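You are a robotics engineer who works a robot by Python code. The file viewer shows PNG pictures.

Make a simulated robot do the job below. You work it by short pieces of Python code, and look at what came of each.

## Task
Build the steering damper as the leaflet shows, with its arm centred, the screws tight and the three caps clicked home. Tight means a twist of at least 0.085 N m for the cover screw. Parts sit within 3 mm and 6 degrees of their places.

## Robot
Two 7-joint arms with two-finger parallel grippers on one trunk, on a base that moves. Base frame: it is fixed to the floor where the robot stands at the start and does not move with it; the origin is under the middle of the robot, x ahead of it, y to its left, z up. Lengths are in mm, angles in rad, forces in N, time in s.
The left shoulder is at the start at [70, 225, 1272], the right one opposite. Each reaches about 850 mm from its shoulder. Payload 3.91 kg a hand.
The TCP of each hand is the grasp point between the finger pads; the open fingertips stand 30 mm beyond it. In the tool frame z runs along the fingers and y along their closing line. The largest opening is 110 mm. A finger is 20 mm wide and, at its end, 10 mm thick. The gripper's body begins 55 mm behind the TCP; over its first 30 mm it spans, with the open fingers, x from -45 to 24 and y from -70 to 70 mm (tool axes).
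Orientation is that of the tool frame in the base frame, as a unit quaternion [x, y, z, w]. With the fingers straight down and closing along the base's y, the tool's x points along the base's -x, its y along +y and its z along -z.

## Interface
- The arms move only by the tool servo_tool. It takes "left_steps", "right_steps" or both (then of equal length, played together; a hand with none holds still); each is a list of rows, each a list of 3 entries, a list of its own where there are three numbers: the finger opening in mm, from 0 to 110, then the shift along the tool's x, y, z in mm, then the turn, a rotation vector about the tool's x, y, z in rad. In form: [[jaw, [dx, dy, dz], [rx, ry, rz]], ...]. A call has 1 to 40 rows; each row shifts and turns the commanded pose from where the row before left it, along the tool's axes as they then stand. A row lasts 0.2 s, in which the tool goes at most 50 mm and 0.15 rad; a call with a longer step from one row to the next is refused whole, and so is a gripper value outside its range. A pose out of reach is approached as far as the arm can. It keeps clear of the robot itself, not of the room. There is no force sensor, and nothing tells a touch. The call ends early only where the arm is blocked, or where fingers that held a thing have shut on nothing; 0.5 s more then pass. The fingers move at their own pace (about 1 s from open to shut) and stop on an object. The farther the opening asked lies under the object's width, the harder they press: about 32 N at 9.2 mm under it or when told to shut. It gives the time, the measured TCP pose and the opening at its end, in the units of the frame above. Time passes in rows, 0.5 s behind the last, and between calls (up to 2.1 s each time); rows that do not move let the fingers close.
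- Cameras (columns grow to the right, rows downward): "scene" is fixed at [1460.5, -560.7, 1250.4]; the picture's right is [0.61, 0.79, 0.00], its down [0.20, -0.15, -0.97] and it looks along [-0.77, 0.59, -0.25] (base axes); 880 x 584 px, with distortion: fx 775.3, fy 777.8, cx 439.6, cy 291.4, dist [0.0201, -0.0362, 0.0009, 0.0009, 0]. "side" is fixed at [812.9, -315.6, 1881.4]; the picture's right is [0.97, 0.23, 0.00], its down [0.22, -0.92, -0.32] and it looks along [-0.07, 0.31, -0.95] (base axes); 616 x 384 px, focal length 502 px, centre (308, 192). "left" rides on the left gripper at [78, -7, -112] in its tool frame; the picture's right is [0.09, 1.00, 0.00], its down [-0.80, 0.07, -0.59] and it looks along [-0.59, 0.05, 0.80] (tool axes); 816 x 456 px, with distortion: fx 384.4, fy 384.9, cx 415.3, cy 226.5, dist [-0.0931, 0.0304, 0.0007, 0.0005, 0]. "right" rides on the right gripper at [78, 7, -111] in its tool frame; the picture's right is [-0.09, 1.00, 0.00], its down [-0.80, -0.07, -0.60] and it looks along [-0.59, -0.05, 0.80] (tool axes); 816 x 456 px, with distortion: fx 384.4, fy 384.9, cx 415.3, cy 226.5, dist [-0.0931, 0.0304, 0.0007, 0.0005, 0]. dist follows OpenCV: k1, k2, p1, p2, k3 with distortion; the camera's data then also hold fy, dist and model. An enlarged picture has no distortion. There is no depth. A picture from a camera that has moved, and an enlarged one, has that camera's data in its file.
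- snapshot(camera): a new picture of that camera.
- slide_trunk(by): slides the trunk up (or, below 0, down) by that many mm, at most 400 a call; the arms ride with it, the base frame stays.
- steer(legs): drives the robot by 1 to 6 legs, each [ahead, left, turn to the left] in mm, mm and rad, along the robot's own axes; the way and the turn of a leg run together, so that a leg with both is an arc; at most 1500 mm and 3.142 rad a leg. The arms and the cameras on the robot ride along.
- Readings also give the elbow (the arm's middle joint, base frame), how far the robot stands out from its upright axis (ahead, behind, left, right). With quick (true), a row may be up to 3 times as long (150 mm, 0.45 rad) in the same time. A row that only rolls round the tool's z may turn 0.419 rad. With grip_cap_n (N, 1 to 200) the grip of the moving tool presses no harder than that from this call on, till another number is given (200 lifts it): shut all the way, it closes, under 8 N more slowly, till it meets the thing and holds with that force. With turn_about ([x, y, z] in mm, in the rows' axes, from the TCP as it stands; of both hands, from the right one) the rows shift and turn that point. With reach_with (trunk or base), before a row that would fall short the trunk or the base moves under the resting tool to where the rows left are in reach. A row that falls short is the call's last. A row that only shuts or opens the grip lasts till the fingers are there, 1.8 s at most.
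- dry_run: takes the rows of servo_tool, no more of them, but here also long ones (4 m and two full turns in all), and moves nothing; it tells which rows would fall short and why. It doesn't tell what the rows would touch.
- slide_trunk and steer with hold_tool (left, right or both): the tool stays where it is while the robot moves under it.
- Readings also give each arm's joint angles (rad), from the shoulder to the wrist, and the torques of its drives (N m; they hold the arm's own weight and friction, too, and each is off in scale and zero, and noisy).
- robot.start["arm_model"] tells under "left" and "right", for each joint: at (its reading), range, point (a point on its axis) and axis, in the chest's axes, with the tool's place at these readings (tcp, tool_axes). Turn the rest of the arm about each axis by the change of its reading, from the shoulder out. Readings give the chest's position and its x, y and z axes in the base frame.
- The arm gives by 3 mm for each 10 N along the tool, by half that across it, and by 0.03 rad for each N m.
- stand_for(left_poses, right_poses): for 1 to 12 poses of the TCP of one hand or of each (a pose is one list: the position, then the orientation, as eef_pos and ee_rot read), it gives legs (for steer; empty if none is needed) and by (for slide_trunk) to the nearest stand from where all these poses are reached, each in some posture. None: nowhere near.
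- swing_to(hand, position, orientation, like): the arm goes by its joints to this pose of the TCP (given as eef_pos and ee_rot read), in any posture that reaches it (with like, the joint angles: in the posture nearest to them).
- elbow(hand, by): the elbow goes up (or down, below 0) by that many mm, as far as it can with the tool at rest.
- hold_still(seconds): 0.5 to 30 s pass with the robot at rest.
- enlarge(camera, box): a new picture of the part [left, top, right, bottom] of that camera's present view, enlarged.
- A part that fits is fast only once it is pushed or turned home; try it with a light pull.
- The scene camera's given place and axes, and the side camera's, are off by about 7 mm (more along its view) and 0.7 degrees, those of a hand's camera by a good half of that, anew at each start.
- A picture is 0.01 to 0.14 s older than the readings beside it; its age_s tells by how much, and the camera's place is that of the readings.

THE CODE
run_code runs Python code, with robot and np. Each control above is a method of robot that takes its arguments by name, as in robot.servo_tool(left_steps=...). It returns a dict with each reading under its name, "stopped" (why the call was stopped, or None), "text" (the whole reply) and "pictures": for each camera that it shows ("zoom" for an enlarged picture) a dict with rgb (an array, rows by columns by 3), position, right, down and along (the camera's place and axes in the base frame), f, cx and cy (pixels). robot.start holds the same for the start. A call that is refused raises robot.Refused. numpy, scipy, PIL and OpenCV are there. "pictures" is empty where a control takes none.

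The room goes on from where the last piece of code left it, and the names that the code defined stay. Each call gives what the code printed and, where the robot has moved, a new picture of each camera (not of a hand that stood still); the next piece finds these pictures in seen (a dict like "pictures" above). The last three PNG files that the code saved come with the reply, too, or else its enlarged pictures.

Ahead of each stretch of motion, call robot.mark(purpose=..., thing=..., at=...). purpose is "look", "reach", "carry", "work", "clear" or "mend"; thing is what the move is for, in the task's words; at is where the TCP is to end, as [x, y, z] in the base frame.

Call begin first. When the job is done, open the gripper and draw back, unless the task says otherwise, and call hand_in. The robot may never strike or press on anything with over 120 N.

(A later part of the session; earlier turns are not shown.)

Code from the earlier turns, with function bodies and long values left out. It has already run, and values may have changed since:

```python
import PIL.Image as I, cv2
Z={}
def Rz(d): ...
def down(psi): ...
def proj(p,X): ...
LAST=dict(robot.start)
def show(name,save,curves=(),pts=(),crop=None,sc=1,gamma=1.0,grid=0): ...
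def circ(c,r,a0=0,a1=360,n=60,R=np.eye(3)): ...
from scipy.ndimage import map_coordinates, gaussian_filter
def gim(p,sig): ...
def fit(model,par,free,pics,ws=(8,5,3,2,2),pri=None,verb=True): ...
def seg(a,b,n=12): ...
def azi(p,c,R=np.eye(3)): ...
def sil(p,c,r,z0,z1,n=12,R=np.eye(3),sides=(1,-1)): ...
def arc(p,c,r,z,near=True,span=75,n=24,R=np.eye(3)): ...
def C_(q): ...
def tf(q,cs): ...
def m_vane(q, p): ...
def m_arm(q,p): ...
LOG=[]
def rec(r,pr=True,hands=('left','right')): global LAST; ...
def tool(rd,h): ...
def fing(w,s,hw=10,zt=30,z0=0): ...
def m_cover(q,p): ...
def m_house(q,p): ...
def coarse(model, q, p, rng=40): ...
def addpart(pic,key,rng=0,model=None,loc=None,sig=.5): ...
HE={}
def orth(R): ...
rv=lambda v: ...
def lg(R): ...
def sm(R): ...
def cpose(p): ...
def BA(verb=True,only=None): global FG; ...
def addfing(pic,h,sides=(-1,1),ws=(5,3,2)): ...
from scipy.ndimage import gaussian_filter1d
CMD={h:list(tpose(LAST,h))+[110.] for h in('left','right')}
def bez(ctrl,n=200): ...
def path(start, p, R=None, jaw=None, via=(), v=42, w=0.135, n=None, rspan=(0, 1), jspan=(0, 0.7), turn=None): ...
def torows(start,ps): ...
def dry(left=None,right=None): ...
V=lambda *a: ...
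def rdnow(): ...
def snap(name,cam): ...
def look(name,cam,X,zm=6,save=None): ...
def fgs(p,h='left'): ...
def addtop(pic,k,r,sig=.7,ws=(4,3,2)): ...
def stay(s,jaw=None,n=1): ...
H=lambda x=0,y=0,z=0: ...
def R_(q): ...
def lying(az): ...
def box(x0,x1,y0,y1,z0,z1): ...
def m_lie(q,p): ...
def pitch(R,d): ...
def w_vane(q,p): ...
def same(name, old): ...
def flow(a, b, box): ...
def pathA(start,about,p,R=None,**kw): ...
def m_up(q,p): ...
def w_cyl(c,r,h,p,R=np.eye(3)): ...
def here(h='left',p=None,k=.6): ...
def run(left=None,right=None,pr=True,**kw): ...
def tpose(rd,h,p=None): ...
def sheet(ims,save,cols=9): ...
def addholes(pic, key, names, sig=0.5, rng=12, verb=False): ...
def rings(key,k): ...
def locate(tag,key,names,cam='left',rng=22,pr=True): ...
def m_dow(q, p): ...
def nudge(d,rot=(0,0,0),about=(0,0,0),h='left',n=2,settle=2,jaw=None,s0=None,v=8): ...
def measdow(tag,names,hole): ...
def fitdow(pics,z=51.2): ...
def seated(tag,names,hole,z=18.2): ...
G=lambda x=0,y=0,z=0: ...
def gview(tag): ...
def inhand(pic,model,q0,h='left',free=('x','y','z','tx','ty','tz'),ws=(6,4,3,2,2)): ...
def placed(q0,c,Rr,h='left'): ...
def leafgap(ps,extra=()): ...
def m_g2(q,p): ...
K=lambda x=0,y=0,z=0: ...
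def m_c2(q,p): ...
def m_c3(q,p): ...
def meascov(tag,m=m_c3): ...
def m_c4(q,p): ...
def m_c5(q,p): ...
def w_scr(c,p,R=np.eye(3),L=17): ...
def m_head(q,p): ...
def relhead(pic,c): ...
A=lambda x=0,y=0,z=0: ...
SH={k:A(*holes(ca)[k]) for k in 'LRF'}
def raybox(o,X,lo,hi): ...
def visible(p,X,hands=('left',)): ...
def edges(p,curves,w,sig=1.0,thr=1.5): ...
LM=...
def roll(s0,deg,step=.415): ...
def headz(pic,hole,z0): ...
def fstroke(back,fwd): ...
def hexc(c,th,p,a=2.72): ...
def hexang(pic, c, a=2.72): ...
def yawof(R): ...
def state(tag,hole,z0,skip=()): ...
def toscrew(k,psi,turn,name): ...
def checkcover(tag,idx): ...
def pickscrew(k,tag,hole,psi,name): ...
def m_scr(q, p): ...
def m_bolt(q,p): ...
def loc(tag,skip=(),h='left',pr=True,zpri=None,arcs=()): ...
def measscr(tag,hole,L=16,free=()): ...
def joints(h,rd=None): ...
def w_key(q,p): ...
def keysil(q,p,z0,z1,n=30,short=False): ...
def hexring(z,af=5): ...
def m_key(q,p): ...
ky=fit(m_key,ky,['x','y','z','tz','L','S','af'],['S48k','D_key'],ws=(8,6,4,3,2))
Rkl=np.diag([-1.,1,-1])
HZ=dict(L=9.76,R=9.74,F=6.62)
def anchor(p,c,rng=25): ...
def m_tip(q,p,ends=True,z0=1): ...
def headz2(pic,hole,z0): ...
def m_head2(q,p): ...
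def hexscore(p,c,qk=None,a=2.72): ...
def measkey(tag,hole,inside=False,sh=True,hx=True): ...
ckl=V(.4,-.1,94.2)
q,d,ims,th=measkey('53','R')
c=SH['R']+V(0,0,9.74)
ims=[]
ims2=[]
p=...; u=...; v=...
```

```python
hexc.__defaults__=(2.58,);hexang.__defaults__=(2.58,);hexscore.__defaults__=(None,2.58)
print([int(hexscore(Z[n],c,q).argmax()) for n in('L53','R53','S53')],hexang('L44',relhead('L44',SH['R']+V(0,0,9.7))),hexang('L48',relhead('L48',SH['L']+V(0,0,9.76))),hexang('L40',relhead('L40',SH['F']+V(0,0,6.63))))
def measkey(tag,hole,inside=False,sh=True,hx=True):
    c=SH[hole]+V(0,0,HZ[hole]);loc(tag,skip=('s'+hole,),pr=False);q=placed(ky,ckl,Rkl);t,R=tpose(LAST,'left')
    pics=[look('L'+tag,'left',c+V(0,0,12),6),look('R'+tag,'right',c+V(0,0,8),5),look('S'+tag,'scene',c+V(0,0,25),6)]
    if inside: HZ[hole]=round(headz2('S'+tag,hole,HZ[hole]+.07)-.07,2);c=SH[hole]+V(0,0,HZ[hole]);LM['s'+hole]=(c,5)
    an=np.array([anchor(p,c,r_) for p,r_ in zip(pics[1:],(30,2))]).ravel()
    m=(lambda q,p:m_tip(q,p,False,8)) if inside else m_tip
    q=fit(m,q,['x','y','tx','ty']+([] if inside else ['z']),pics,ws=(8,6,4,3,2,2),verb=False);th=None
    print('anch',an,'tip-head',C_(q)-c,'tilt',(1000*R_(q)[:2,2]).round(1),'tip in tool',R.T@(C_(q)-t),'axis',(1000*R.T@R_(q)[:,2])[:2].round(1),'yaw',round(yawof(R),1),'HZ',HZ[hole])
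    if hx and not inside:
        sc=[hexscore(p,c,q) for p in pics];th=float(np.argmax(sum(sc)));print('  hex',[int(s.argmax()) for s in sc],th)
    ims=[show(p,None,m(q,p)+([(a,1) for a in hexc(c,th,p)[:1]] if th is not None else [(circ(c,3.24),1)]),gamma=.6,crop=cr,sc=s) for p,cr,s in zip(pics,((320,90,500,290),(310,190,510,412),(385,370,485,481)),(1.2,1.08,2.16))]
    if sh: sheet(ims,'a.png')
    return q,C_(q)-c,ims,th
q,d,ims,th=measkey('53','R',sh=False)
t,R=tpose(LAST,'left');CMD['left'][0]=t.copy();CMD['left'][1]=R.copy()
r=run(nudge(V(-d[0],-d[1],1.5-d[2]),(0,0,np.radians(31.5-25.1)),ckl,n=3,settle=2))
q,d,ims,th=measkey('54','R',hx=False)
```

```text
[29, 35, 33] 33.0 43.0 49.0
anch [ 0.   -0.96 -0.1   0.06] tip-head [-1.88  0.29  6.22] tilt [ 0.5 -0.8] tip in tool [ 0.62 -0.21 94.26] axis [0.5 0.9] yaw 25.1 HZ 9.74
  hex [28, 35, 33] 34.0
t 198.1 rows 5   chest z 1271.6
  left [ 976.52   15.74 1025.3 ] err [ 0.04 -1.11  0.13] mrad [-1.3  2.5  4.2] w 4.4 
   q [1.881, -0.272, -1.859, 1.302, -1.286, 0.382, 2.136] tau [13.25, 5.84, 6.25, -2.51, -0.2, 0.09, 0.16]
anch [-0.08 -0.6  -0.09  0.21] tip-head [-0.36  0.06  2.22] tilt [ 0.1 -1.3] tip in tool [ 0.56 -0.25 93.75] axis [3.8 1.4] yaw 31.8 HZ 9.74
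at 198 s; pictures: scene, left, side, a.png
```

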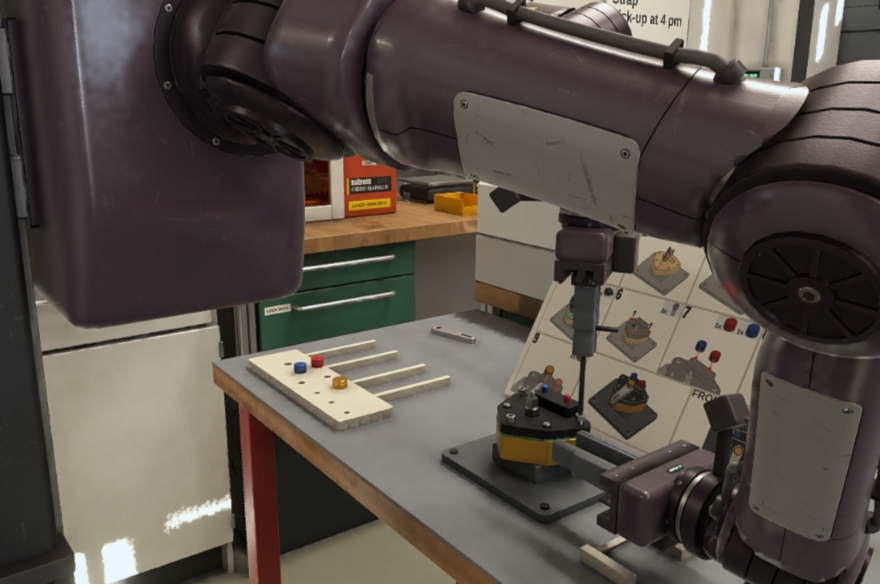

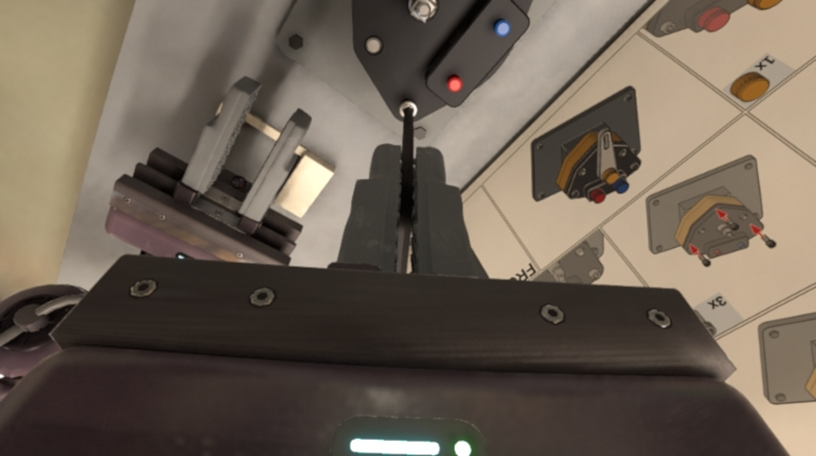

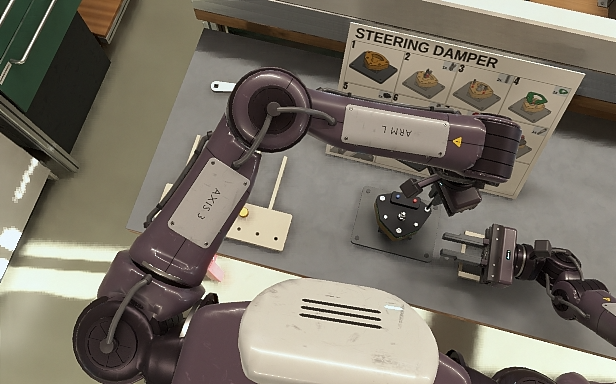

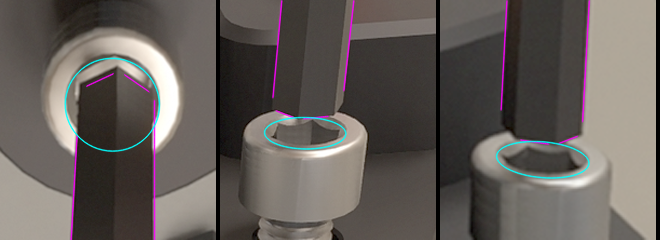

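```python
ckl=V(.7,-.2,94.2)
robot.mark(purpose='work',thing='right rear cover screw',at=[float(x) for x in SH['R']+V(0,0,100)])
ps=nudge(V(.35,-.05,-1),n=1,settle=1);ps+=nudge(V(0,0,-5.3),s0=ps[-1],v=2,settle=2);r=run(ps)
q,d,ims,th=measkey('55','R',inside=True);print('tcp-cmd',tpose(LAST,'left')[0]-CMD['left'][0])
```

```text
t 199.8 rows 8   chest z 1271.6
  left [ 976.86   16.45 1019.59] err [ 0.03 -0.35  0.72] mrad [0.5 2.4 4.6] w 4.4 
   q [1.871, -0.278, -1.868, 1.299, -1.281, 0.372, 2.138] tau [12.29, 4.76, 5.81, -2.55, -0.1, 0.46, 0.05]
anch [ 0.02 -0.25 -0.08  0.23] tip-head [-0.07  0.01 -3.92] tilt [-1.2 -3.4] tip in tool [ 0.57 -0.26 94.2 ] axis [5.3 1.7] yaw 31.8 HZ 9.73
tcp-cmd [-0.27  0.01  0.82]
at 200 s; pictures: scene, left, side, a.png
```

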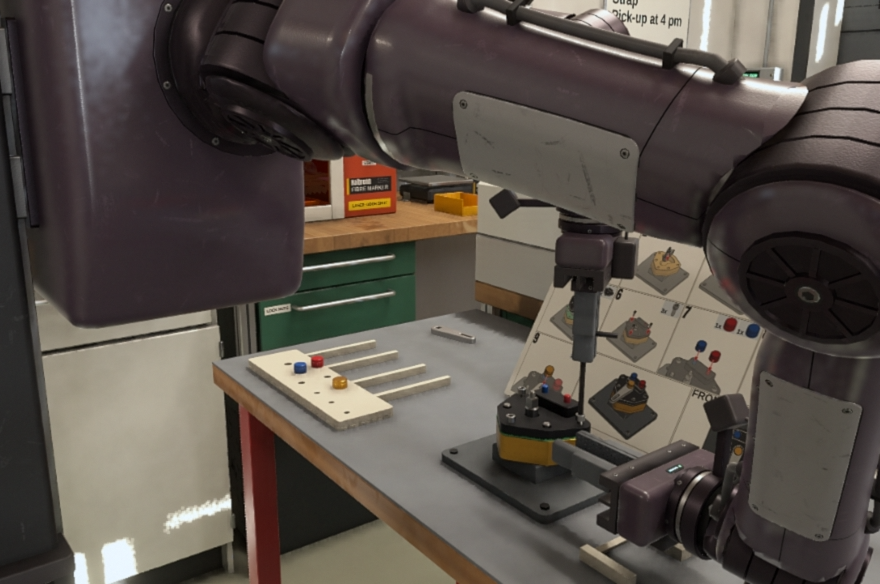

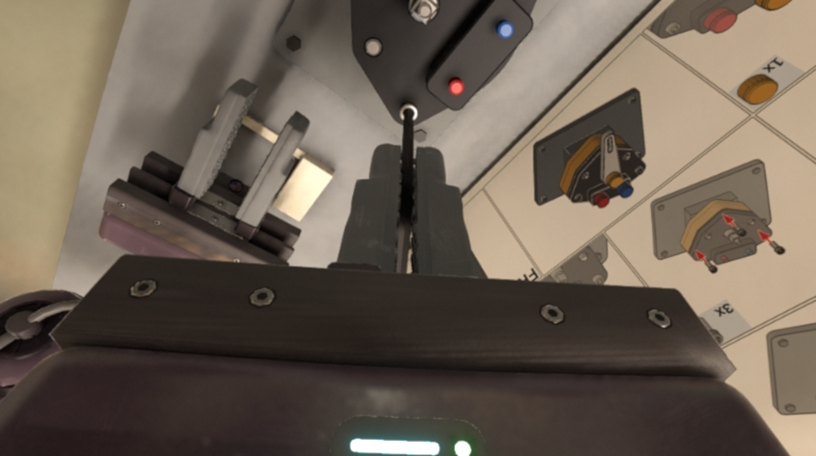

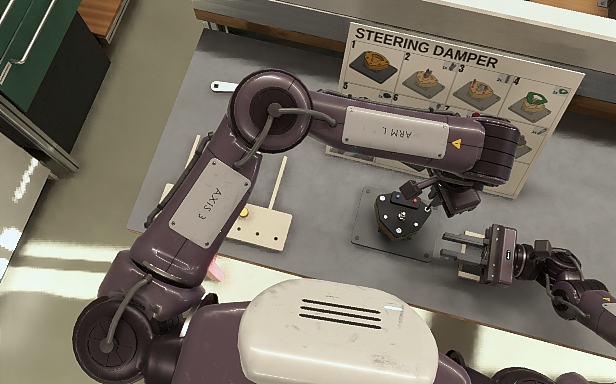

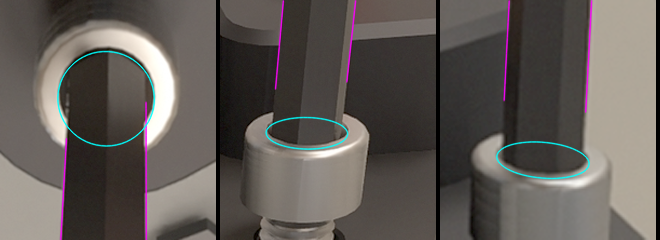

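```python
def turnkey(deg,step=.415,settle=1,pr=True):
    n=int(np.ceil(abs(np.radians(deg))/step));a=float(np.radians(deg)/n);s0=CMD['left']
    rows=[[s0[2],[0,0,0],[0,0,a]]]*n+[[s0[2],[0,0,0],[0,0,0]]]*settle;ab=V(ckl[0],ckl[1],0)
    try: r=robot.servo_tool(left_steps=rows,turn_about=[float(x) for x in ab]) if USE_AB[0] else None
    except robot.Refused as e: print('refused:',e);USE_AB[0]=False;r=None
    if r is None: ab=V(0,0,0);r=robot.servo_tool(left_steps=rows)
    rec(r,False);R=s0[1]@rv([0,0,a*n]);CMD['left']=[s0[0]+s0[1]@ab-R@ab,R,s0[2]];t,Rm=tpose(r,'left',r['pictures'].get('left'))
    extra=[l for l in r['text'].split('\n') if not l.startswith(('t:','left_','right_','trunk','robot x','stands','chest','left joints allow'))]
    if pr or extra: print('turn',deg,'t',r['t'],extra or '','mrad',(1000*lg(Rm@R.T)).round(1),'w',r['left_gripper_width'],'q7',r['left_joint angles'][6],'q2',r['left_joint angles'][1],'tau',r['left_joint torques'][4:])
    if r['stopped']: CMD['left']=[t,Rm,s0[2]];raise RuntimeError(r['stopped'])
    return r
USE_AB=[True];ckl=V(.6,-.22,94.2)
r=turnkey(280);HZ['R']-=.77
q,d,ims,th=measkey('56','R',inside=True)
```

```text
turn 280 t 202.6  mrad [1.4 1.3 5. ] w 4.4 q7 -2.59 q2 -0.319 tau [0.04, 0.61, 0.07]
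anch [ 0.14 -0.33 -0.08  0.21] tip-head [-0.18  0.05 -3.48] tilt [ 1.3 -7.5] tip in tool [ 0.69 -0.38 94.2 ] axis [2.9 3.4] yaw 111.8 HZ 8.95
at 203 s; pictures: scene, left, side, a.png
```

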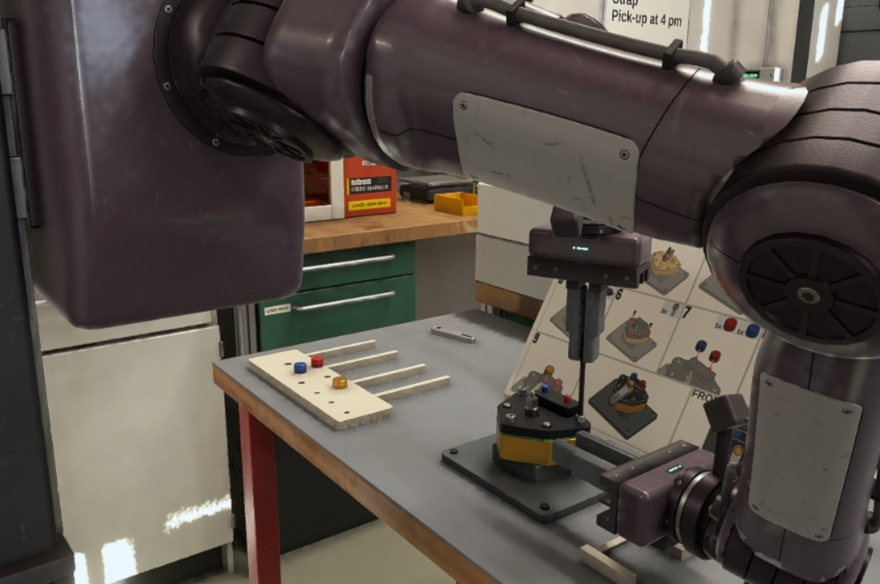

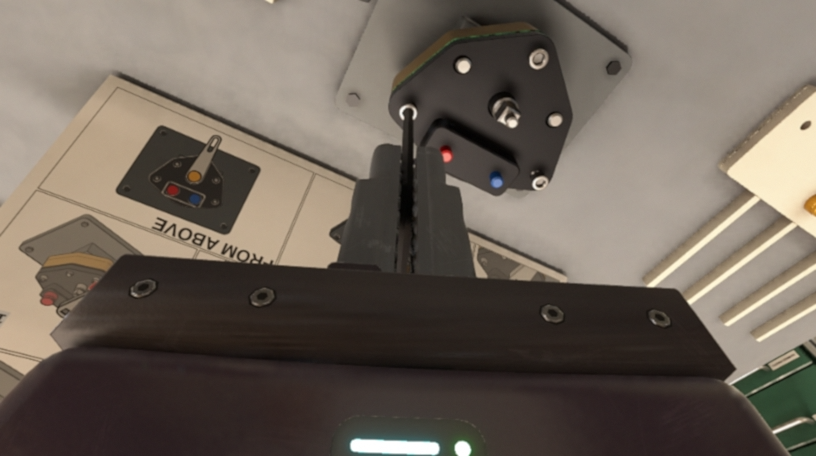

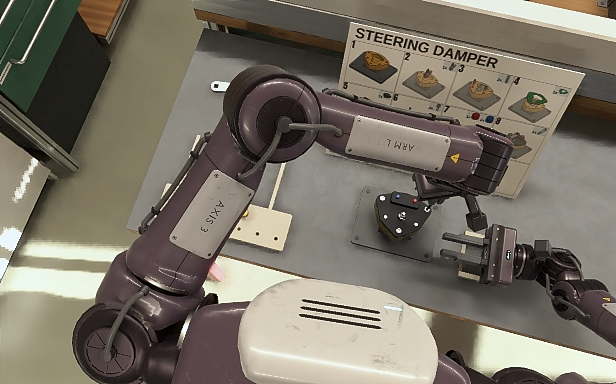

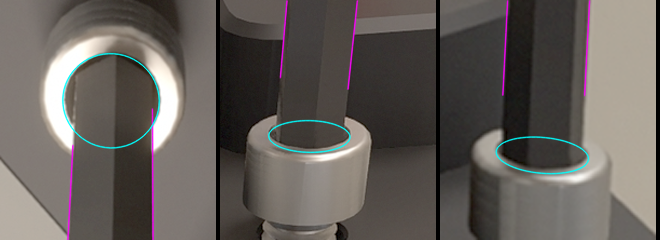

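```python
def krun(ps,pr=True):
    ab=V(ckl[0],ckl[1],0);sh=lambda s:(s[0]+s[1]@ab,s[1],s[2]);rows=torows(sh(CMD['left']),[sh(s) for s in ps])
    r=robot.servo_tool(left_steps=rows,turn_about=[float(x) for x in ab]);rec(r,False);CMD['left']=list(ps[-1]);t,Rm=tpose(r,'left',r['pictures'].get('left'))
    extra=[l for l in r['text'].split('\n') if not l.startswith(('t:','left_','right_','trunk','robot x','stands','chest','left joints allow'))]
    if pr or extra: print('t',r['t'],len(rows),extra or '','dz',round(t[2]-ps[-1][0][2],2),'mrad',(1000*lg(Rm@ps[-1][1].T)).round(1),'w',r['left_gripper_width'],'q7',r['left_joint angles'][6],'tau',r['left_joint torques'][4:])
    if r['stopped']: CMD['left']=[t,Rm,ps[-1][2]];raise RuntimeError(r['stopped'])
    return r
def kroll(s0,deg,step=.415):
    ab=V(ckl[0],ckl[1],0);return [(s0[0]+s0[1]@ab-R@ab,R,j) for p,R,j in roll(s0,deg,step)]
def outback(s0,back,up=5.8):
    ps=nudge(V(0,0,up),s0=s0,n=2,settle=1);ps+=kroll(ps[-1],-back);return ps+stay(ps[-1],n=2)
krun(outback(CMD['left'],303))
q,d,ims,th=measkey('57','R')
```

```text
t 206.5 18  dz 0.45 mrad [-0.9 -3.5  3.2] w 4.4 q7 2.527 tau [0.0, 0.11, 0.07]
anch [-0.   -0.34 -0.08  0.09] tip-head [ 0.11 -0.43  2.21] tilt [-2.7  2.5] tip in tool [ 0.81 -0.29 94.33] axis [-1.9  2.3] yaw 54.7 HZ 8.95
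  hex [9, 48, 0] 57.0
at 207 s; pictures: scene, right, left, side, a.png
```

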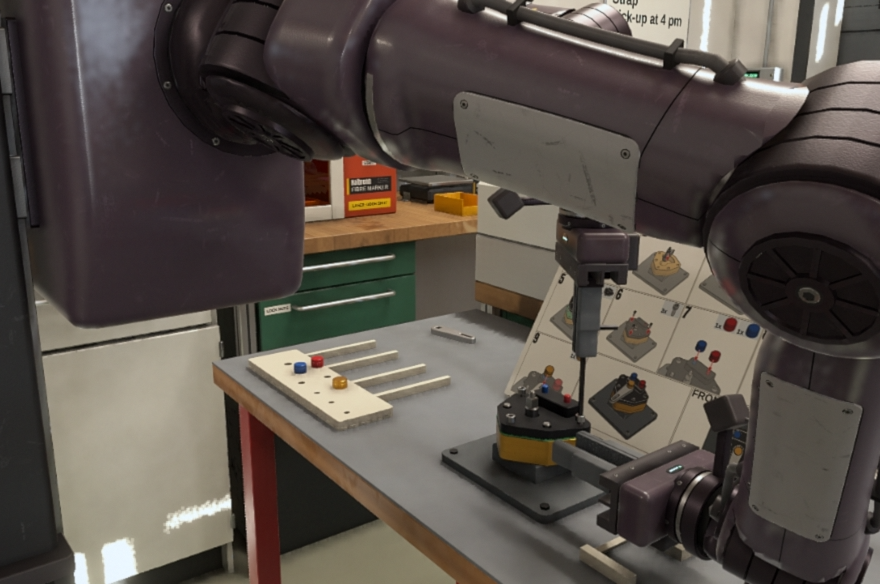

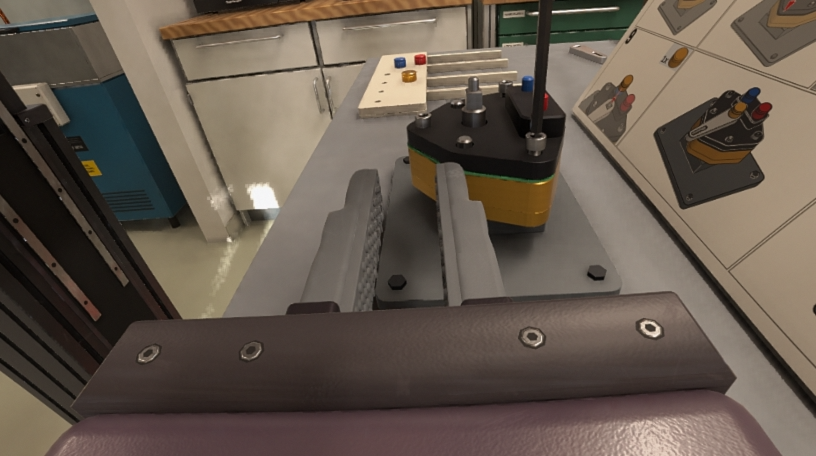

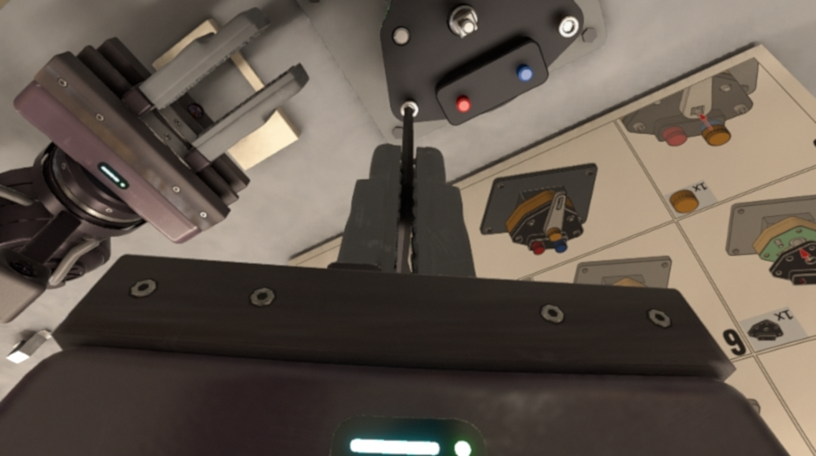

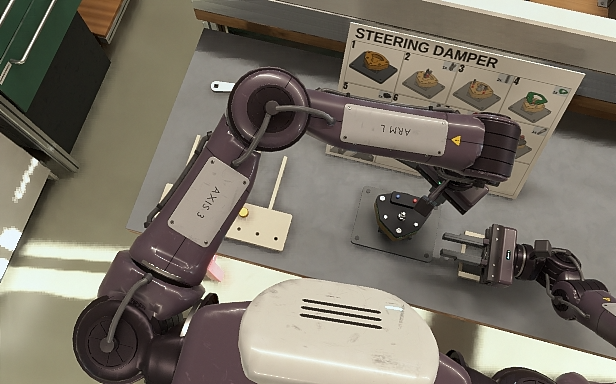

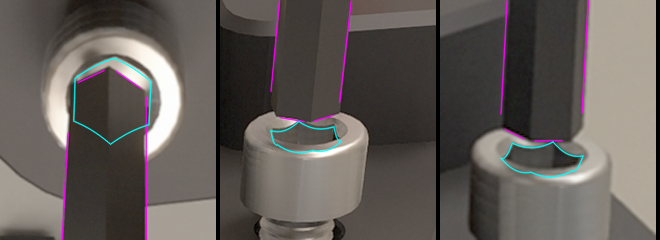

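```python
TAG=[60]
def tg_(): TAG[0]+=1;return str(TAG[0])
def keyin(hole,d,dth=0,over=1.0):
    assert np.linalg.norm(d[:2])<1.6 and .8<d[2]<8,d
    ps=nudge(V(-d[0],-d[1],1.2-d[2]),(0,0,np.radians(dth)),ckl,n=1,settle=1);ps+=nudge(V(0,0,-1.2-3.9-over),s0=ps[-1],v=2.6,settle=1);krun(ps,False)
    q,d,ims,_=measkey(tg_(),hole,inside=True,sh=False)
    if d[2]>-2.8: sheet(ims,'a.png');raise RuntimeError('key not in')
def stroke(hole,deg):
    z0=HZ[hole];ps=kroll(CMD['left'],deg);krun(ps+stay(ps[-1]));HZ[hole]=max(6,z0-(deg-5)/360)
    q,d,ims,_=measkey(tg_(),hole,inside=True,sh=False);print('  advance',round(z0-HZ[hole],2),'of',round((deg-5)/360,2));return ims
def rewind(hole,back=305):
    krun(outback(CMD['left'],back),False);q,d,ims,th=measkey(tg_(),hole);return d
ckl=V(.7,-.28,94.2)
keyin('R',d,2);stroke('R',305);d=rewind('R')
keyin('R',d);stroke('R',305);d=rewind('R')
keyin('R',d);stroke('R',305);d=rewind('R')
```

```text
anch [ 0.18 -0.22 -0.08  0.2 ] tip-head [ 0.07  0.08 -3.37] tilt [-1.9  0.5] tip in tool [ 0.76 -0.31 94.2 ] axis [1.5 2.4] yaw 56.6 HZ 8.94
t 211.2 14  dz 0.58 mrad [ 0.2 -0.5  6.9] w 4.4 q7 -2.597 tau [0.0, 0.46, 0.03]
anch [-0.08  0.01 -0.07  0.19] tip-head [-0.19  0.05 -3.52] tilt [-0.6 -3.7] tip in tool [ 0.74 -0.34 94.2 ] axis [0.8 2.9] yaw 112.0 HZ 8.15
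  advance 0.79 of 0.83
anch [ 0.09  0.13 -0.07  0.2 ] tip-head [-0.28 -0.02  1.87] tilt [-1.   1.7] tip in tool [ 0.84 -0.25 94.25] axis [0.3 1.9] yaw 56.8 HZ 8.15
  hex [5, 48, 2] 59.0
anch [-0.06 -0.23 -0.07  0.21] tip-head [-0.02  0.01 -3.43] tilt [1.1 1.5] tip in tool [ 0.81 -0.26 94.2 ] axis [0.4 1.8] yaw 56.7 HZ 8.14
t 219.6 14  dz 0.95 mrad [-1.2  2.7  6. ] w 4.4 q7 -2.599 tau [0.17, 0.39, 0.1]
anch [ 0.06  0.11 -0.06  0.27] tip-head [-0.17  0.02 -3.53] tilt [0.7 1.9] tip in tool [ 1.03 -0.34 94.2 ] axis [-3.8  3.2] yaw 112.0 HZ 7.34
  advance 0.8 of 0.83
anch [ 0.06  0.13 -0.07  0.29] tip-head [0.2  0.61 1.41] tilt [0.1 0.3] tip in tool [ 1.18 -0.24 94.18] axis [-2.2  1.1] yaw 56.7 HZ 7.34
code75:19: RuntimeWarning: Mean of empty slice
  S_.append(s[0]+(.6*np.nanmean(s[1:]) if (p['cam']!='left' or qk is None) else 0))
  hex [50, 47, 0] 48.0
anch [ 0.07  0.01 -0.06  0.26] tip-head [-0.09 -0.13 -3.32] tilt [-1.3 -3.7] tip in tool [ 1.07 -0.22 94.2 ] axis [-1.7  1.2] yaw 56.7 HZ 7.31
t 228.1 14  dz 1.0 mrad [ 0.5 -1.4  2.3] w 4.4 q7 -2.609 tau [0.11, 0.57, 0.08]
anch [-0.56 -0.51 -0.06  0.18] tip-head [-0.04 -0.17 -3.45] tilt [-14.4  18.6] tip in tool [ 1.29 -0.51 94.2 ] axis [-24.6   7. ] yaw 111.7 HZ 6.46
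  advance 0.85 of 0.83
anch [-0.38 -0.1  -0.08  0.24] tip-head [-0.06 -0.89  1.45] tilt [2.3 8.2] tip in tool [ 1.04 -0.26 94.19] axis [-3.1  1.6] yaw 56.7 HZ 6.46
  hex [25, 52, 8] 7.0
at 232 s; pictures: scene, left, side, a.png
```

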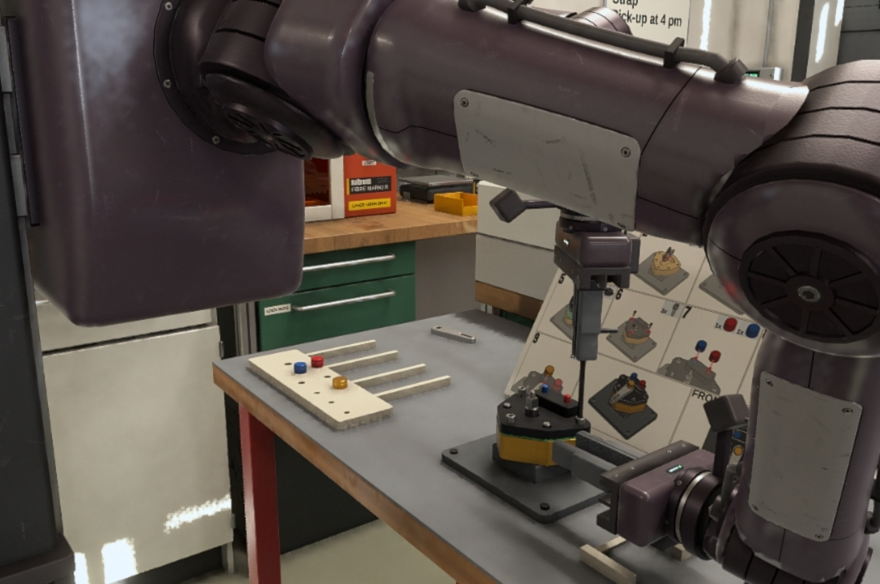

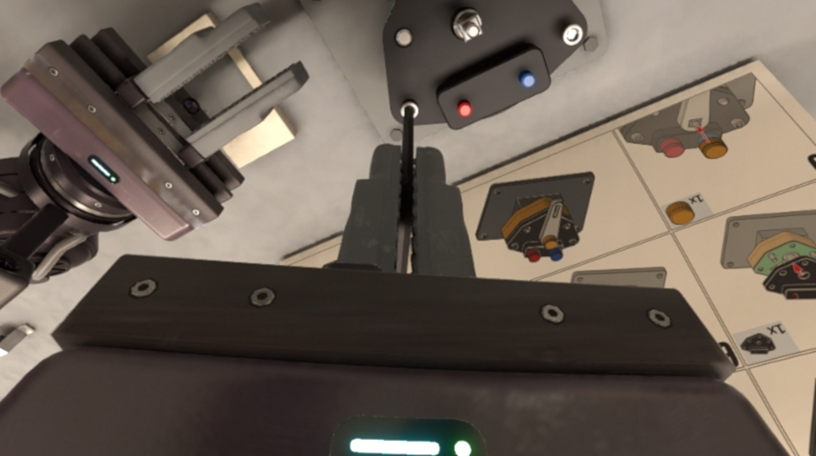

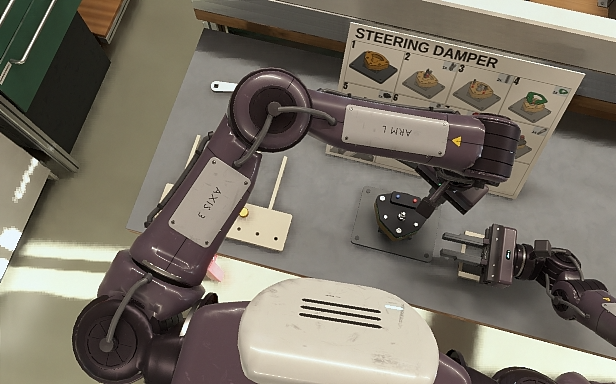

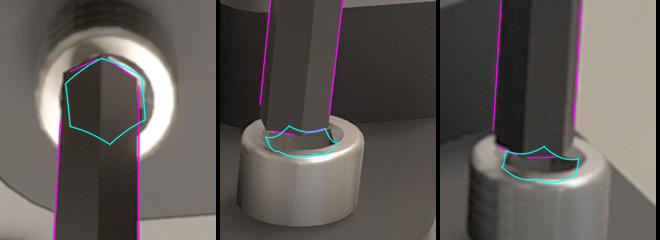

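```python
ckl=V(1.0,-.28,94.2)
print('tau7 free',np.mean([l['left_joint torques'][6] for l in LOG]),np.std([l['left_joint torques'][6] for l in LOG]))
keyin('R',d,2);stroke('R',140)
def step(deg):
    ps=kroll(CMD['left'],deg,.1);r=krun(ps);return r['left_joint torques'][6],r['left_gripper_width']
for i in range(8):
    ta,w=step(8)
    if ta<-.06 or w>4.65: break
q,d,ims,_=measkey(tg_(),'R',inside=True)
```

```text
tau7 free 0.11024096385542169 0.042989937281935155
anch [-0.39 -0.43 -0.06  0.2 ] tip-head [-0.1   0.05 -3.62] tilt [ 0.6 -0.6] tip in tool [ 1.  -0.2 94.2] axis [2.5 0.6] yaw 58.7 HZ 6.46
t 235.1 7  dz -0.17 mrad [-1.1 -0.8  8.3] w 4.4 q7 0.316 tau [-0.05, 0.07, 0.08]
anch [-0.34 -0.48 -0.06  0.2 ] tip-head [-0.09  0.08 -3.84] tilt [3.6 1.3] tip in tool [ 1.51 -0.42 94.2 ] axis [1.8 3.2] yaw -81.0 HZ 6.07
  advance 0.39 of 0.38
t 235.8 2  dz -0.26 mrad [ 1.4 -1.3  8.8] w 4.4 q7 0.197 tau [-0.16, 0.45, 0.11]
t 236.6 2  dz 1.09 mrad [0.2 1.3 5.9] w 4.4 q7 0.028 tau [-0.03, 0.32, 0.06]
t 237.2 2  dz 0.79 mrad [1.4 5.1 8.4] w 4.4 q7 -0.093 tau [0.03, 0.53, 0.08]
t 237.9 2  dz -0.28 mrad [2.1 2.5 7. ] w 4.4 q7 -0.211 tau [0.22, 0.56, 0.11]
t 238.8 2  dz 0.41 mrad [-1.4  4.5  4.3] w 4.4 q7 -0.375 tau [0.19, 0.34, 0.02]
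t 239.4 2  dz 0.52 mrad [0.9 2.8 6.8] w 4.4 q7 -0.515 tau [0.04, 0.21, 0.1]
t 240.3 2  dz 0.58 mrad [-2.7  3.9  3.5] w 4.4 q7 -0.668 tau [0.13, 0.05, 0.08]
t 240.9 2  dz 0.25 mrad [ 0.2  4.8 10.2] w 4.4 q7 -0.799 tau [0.21, -0.03, 0.04]
anch [-0.4  -0.43 -0.05  0.14] tip-head [ 0.01  0.05 -4.04] tilt [ 4.5 -7.8] tip in tool [ 1.7  -0.41 94.2 ] axis [-4.6  3.9] yaw -145.0 HZ 5.92
at 241 s; pictures: scene, left, side, a.png
```

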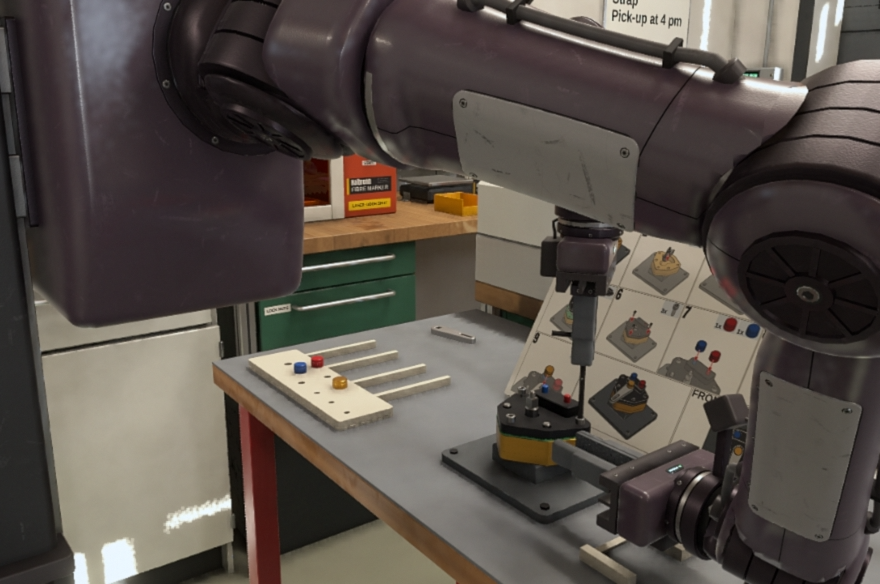

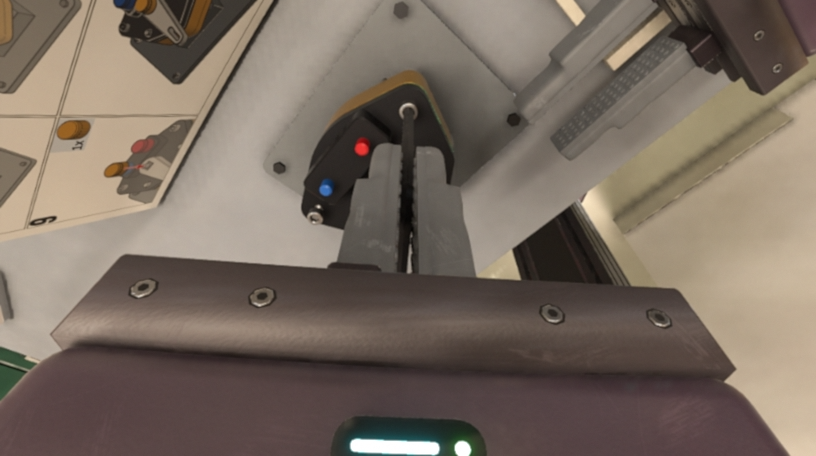

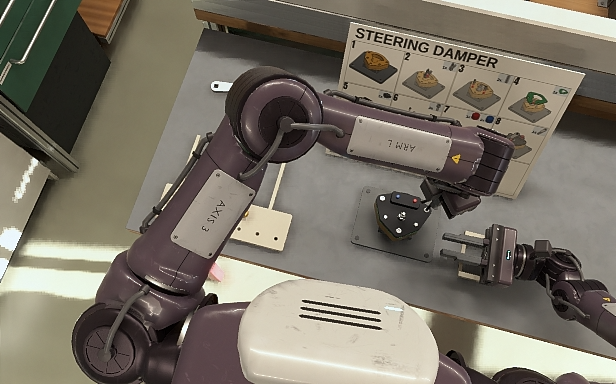

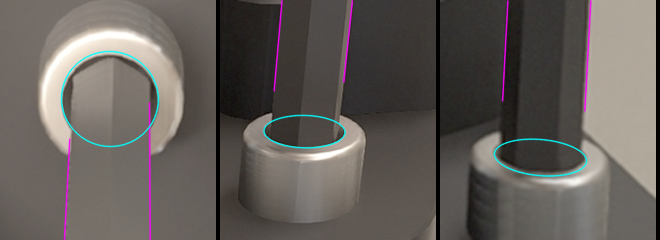

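```python
ckl=V(1.5,-.35,94.2)
t,R=tpose(LAST,'left');look('Lk0','left',t+R@V(-12,0,3),6)
for i in range(8):
    ta,w=step(12)
    if ta<-.06 or w>4.65: break
q,d,ims,_=measkey(tg_(),'R',inside=True)
t,R=tpose(LAST,'left');look('Lk1','left',t+R@V(-12,0,3),6)
sheet(ims+[show(n,None,crop=(330,0,490,453),gamma=.5,sc=.8) for n in('Lk0','Lk1')],'a.png')
```

```text
t 241.8 3  dz 0.54 mrad [-0.6  1.6  9.5] w 4.4 q7 -1.014 tau [-0.12, 0.27, -0.02]
t 242.9 3  dz 0.77 mrad [-2.2 -2.4  7.5] w 4.4 q7 -1.215 tau [0.08, 0.19, -0.01]
t 244.0 3  dz 0.33 mrad [2.7 3.6 9.8] w 4.4 q7 -1.428 tau [0.09, 0.03, -0.12]
anch [-0.31 -0.4  -0.07  0.11] tip-head [ 0.15 -0.03 -3.73] tilt [ 1.  -1.5] tip in tool [ 1.55  0.01 94.2 ] axis [-4.7 -2.1] yaw 179.0 HZ 5.87
at 244 s; pictures: scene, right, left, side, a.png
```

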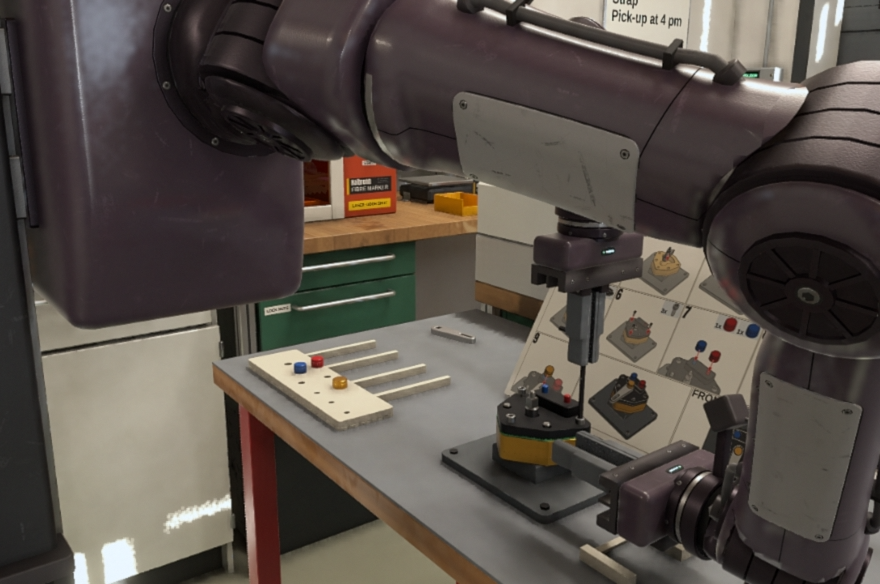

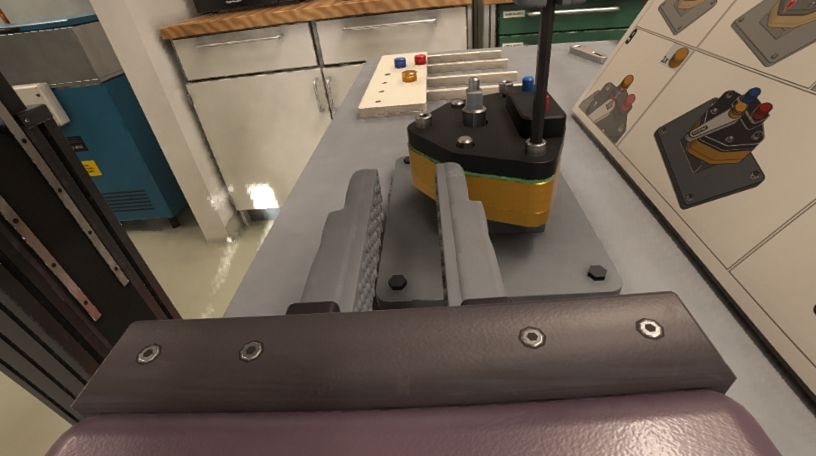

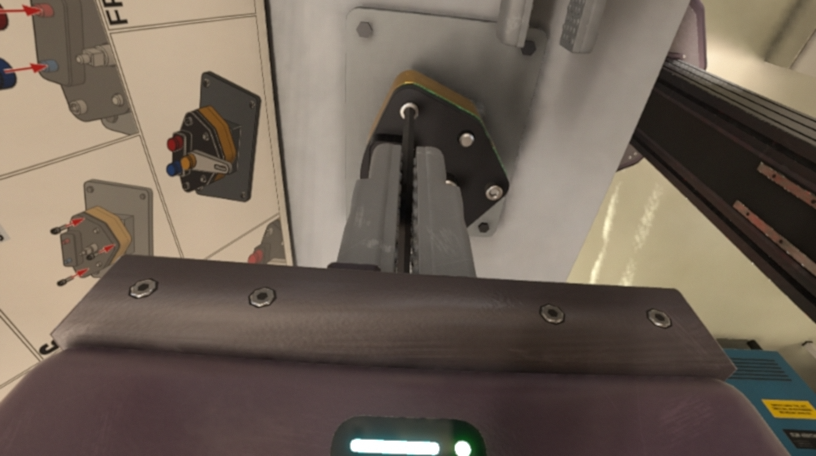

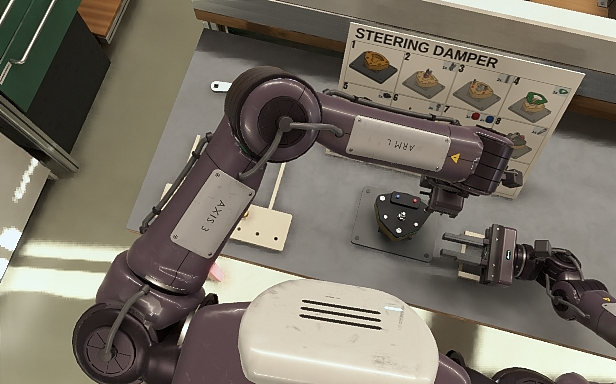

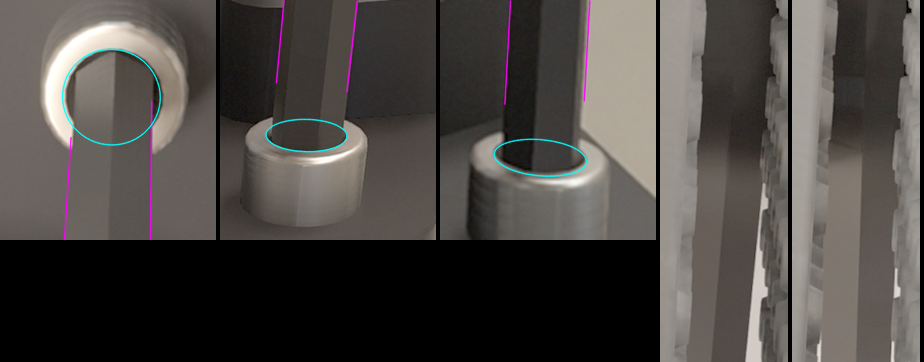

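```python
r=rec(robot.hold_still(seconds=.5),False);print(r['left_joint torques'][6],r['left_gripper_width'])
def twist(tag):
    t,R=tpose(LAST,'left');p=look(tag,'left',t+R@V(-12,0,3),6);return p
twist('Lk2');print(flow('Lk1','Lk2',(385,330,440,440)))
look('D70','side',H(0,0,18),6);look('R70','right',SH['L']+V(0,0,9.7),6);look('S70','scene',SH['L']+V(0,0,9.7),6)
c=SH['L']+V(0,0,9.76);print([anchor(Z[n],c,r_) for n,r_ in(('D70',2),('S70',2))],[int(hexscore(Z[n],c).argmax()) for n in('D70','S70')])
sheet([show(n,None,hexc(c,43,Z[n])[:1],crop=tuple(np.r_[proj(Z[n],c)[0]-hw,proj(Z[n],c)[0]+hw].astype(int)),sc=110/hw,gamma=.7) for n,hw in(('D70',22),('S70',38),('R70',60))],'a.png')
```

```text
-0.08 4.4
(array([-0.01,  0.19]), 0.999)
[(np.float64(0.07), np.float64(0.15)), (np.float64(0.03), np.float64(-0.05))] [45, 41]
at 244 s; pictures: scene, side, a.png
```

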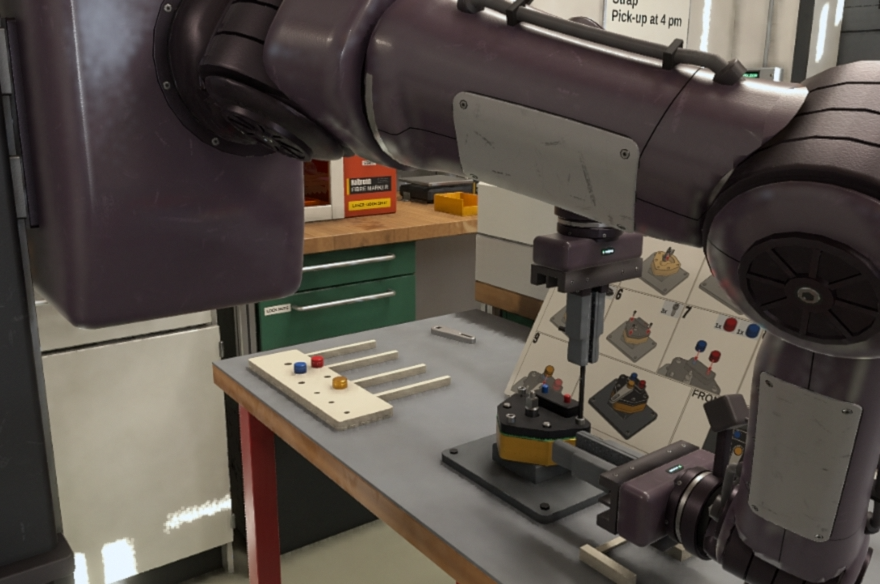

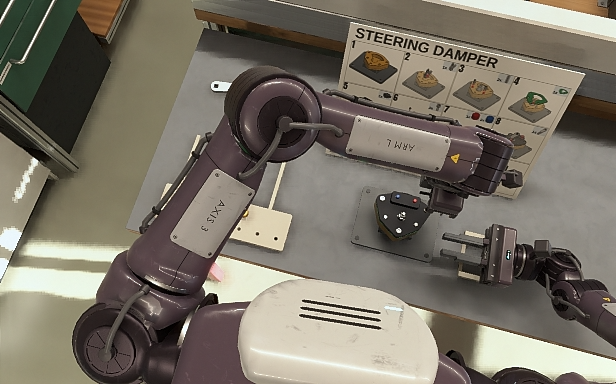

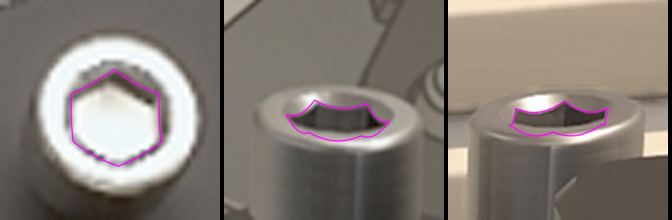

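```python
def keyto(hole,psi,name,apex=32):
    ps=kroll(CMD['left'],-6,.11);ps+=nudge(V(0,0,7),s0=ps[-1],n=2,settle=0);s0=ps[-1];h0=s0[0]+s0[1]@ckl
    robot.mark(purpose='carry',thing='hex key',at=[float(x) for x in SH[hole]+V(0,0,HZ[hole]+90)])
    turn=(psi-yawof(s0[1]))%360;tg=SH[hole]+V(0,0,HZ[hole]+4.5);zt=SH[hole][2]+apex
    ps+=pathA(s0,ckl,tg,down(psi),turn=turn,via=[V(*h0[:2],zt-8),V(*h0[:2],zt+2),V(*tg[:2],zt+2),V(*tg[:2],zt-8)],w=.148,v=20);ps+=stay(ps[-1],n=2)
    print(len(ps),leafgap(ps));run(ps,pr=False)
    robot.mark(purpose='work',thing=name,at=[float(x) for x in SH[hole]+V(0,0,96)])
    q,d,ims,th=measkey(tg_(),hole);return d
LM['sL']=(SH['L']+V(0,0,9.76),5)
d=keyto('L',43,'left rear cover screw')
```

```text
36 127
anch [ 0.3   0.22  0.04 -0.04] tip-head [-0.56 -0.14  4.45] tilt [6.6 2.4] tip in tool [ 1.34 -0.06 94.  ] axis [-0.9 -1. ] yaw 43.2 HZ 9.76
  hex [41, 13, 42] 42.0
at 252 s; pictures: scene, right, left, side, a.png
```

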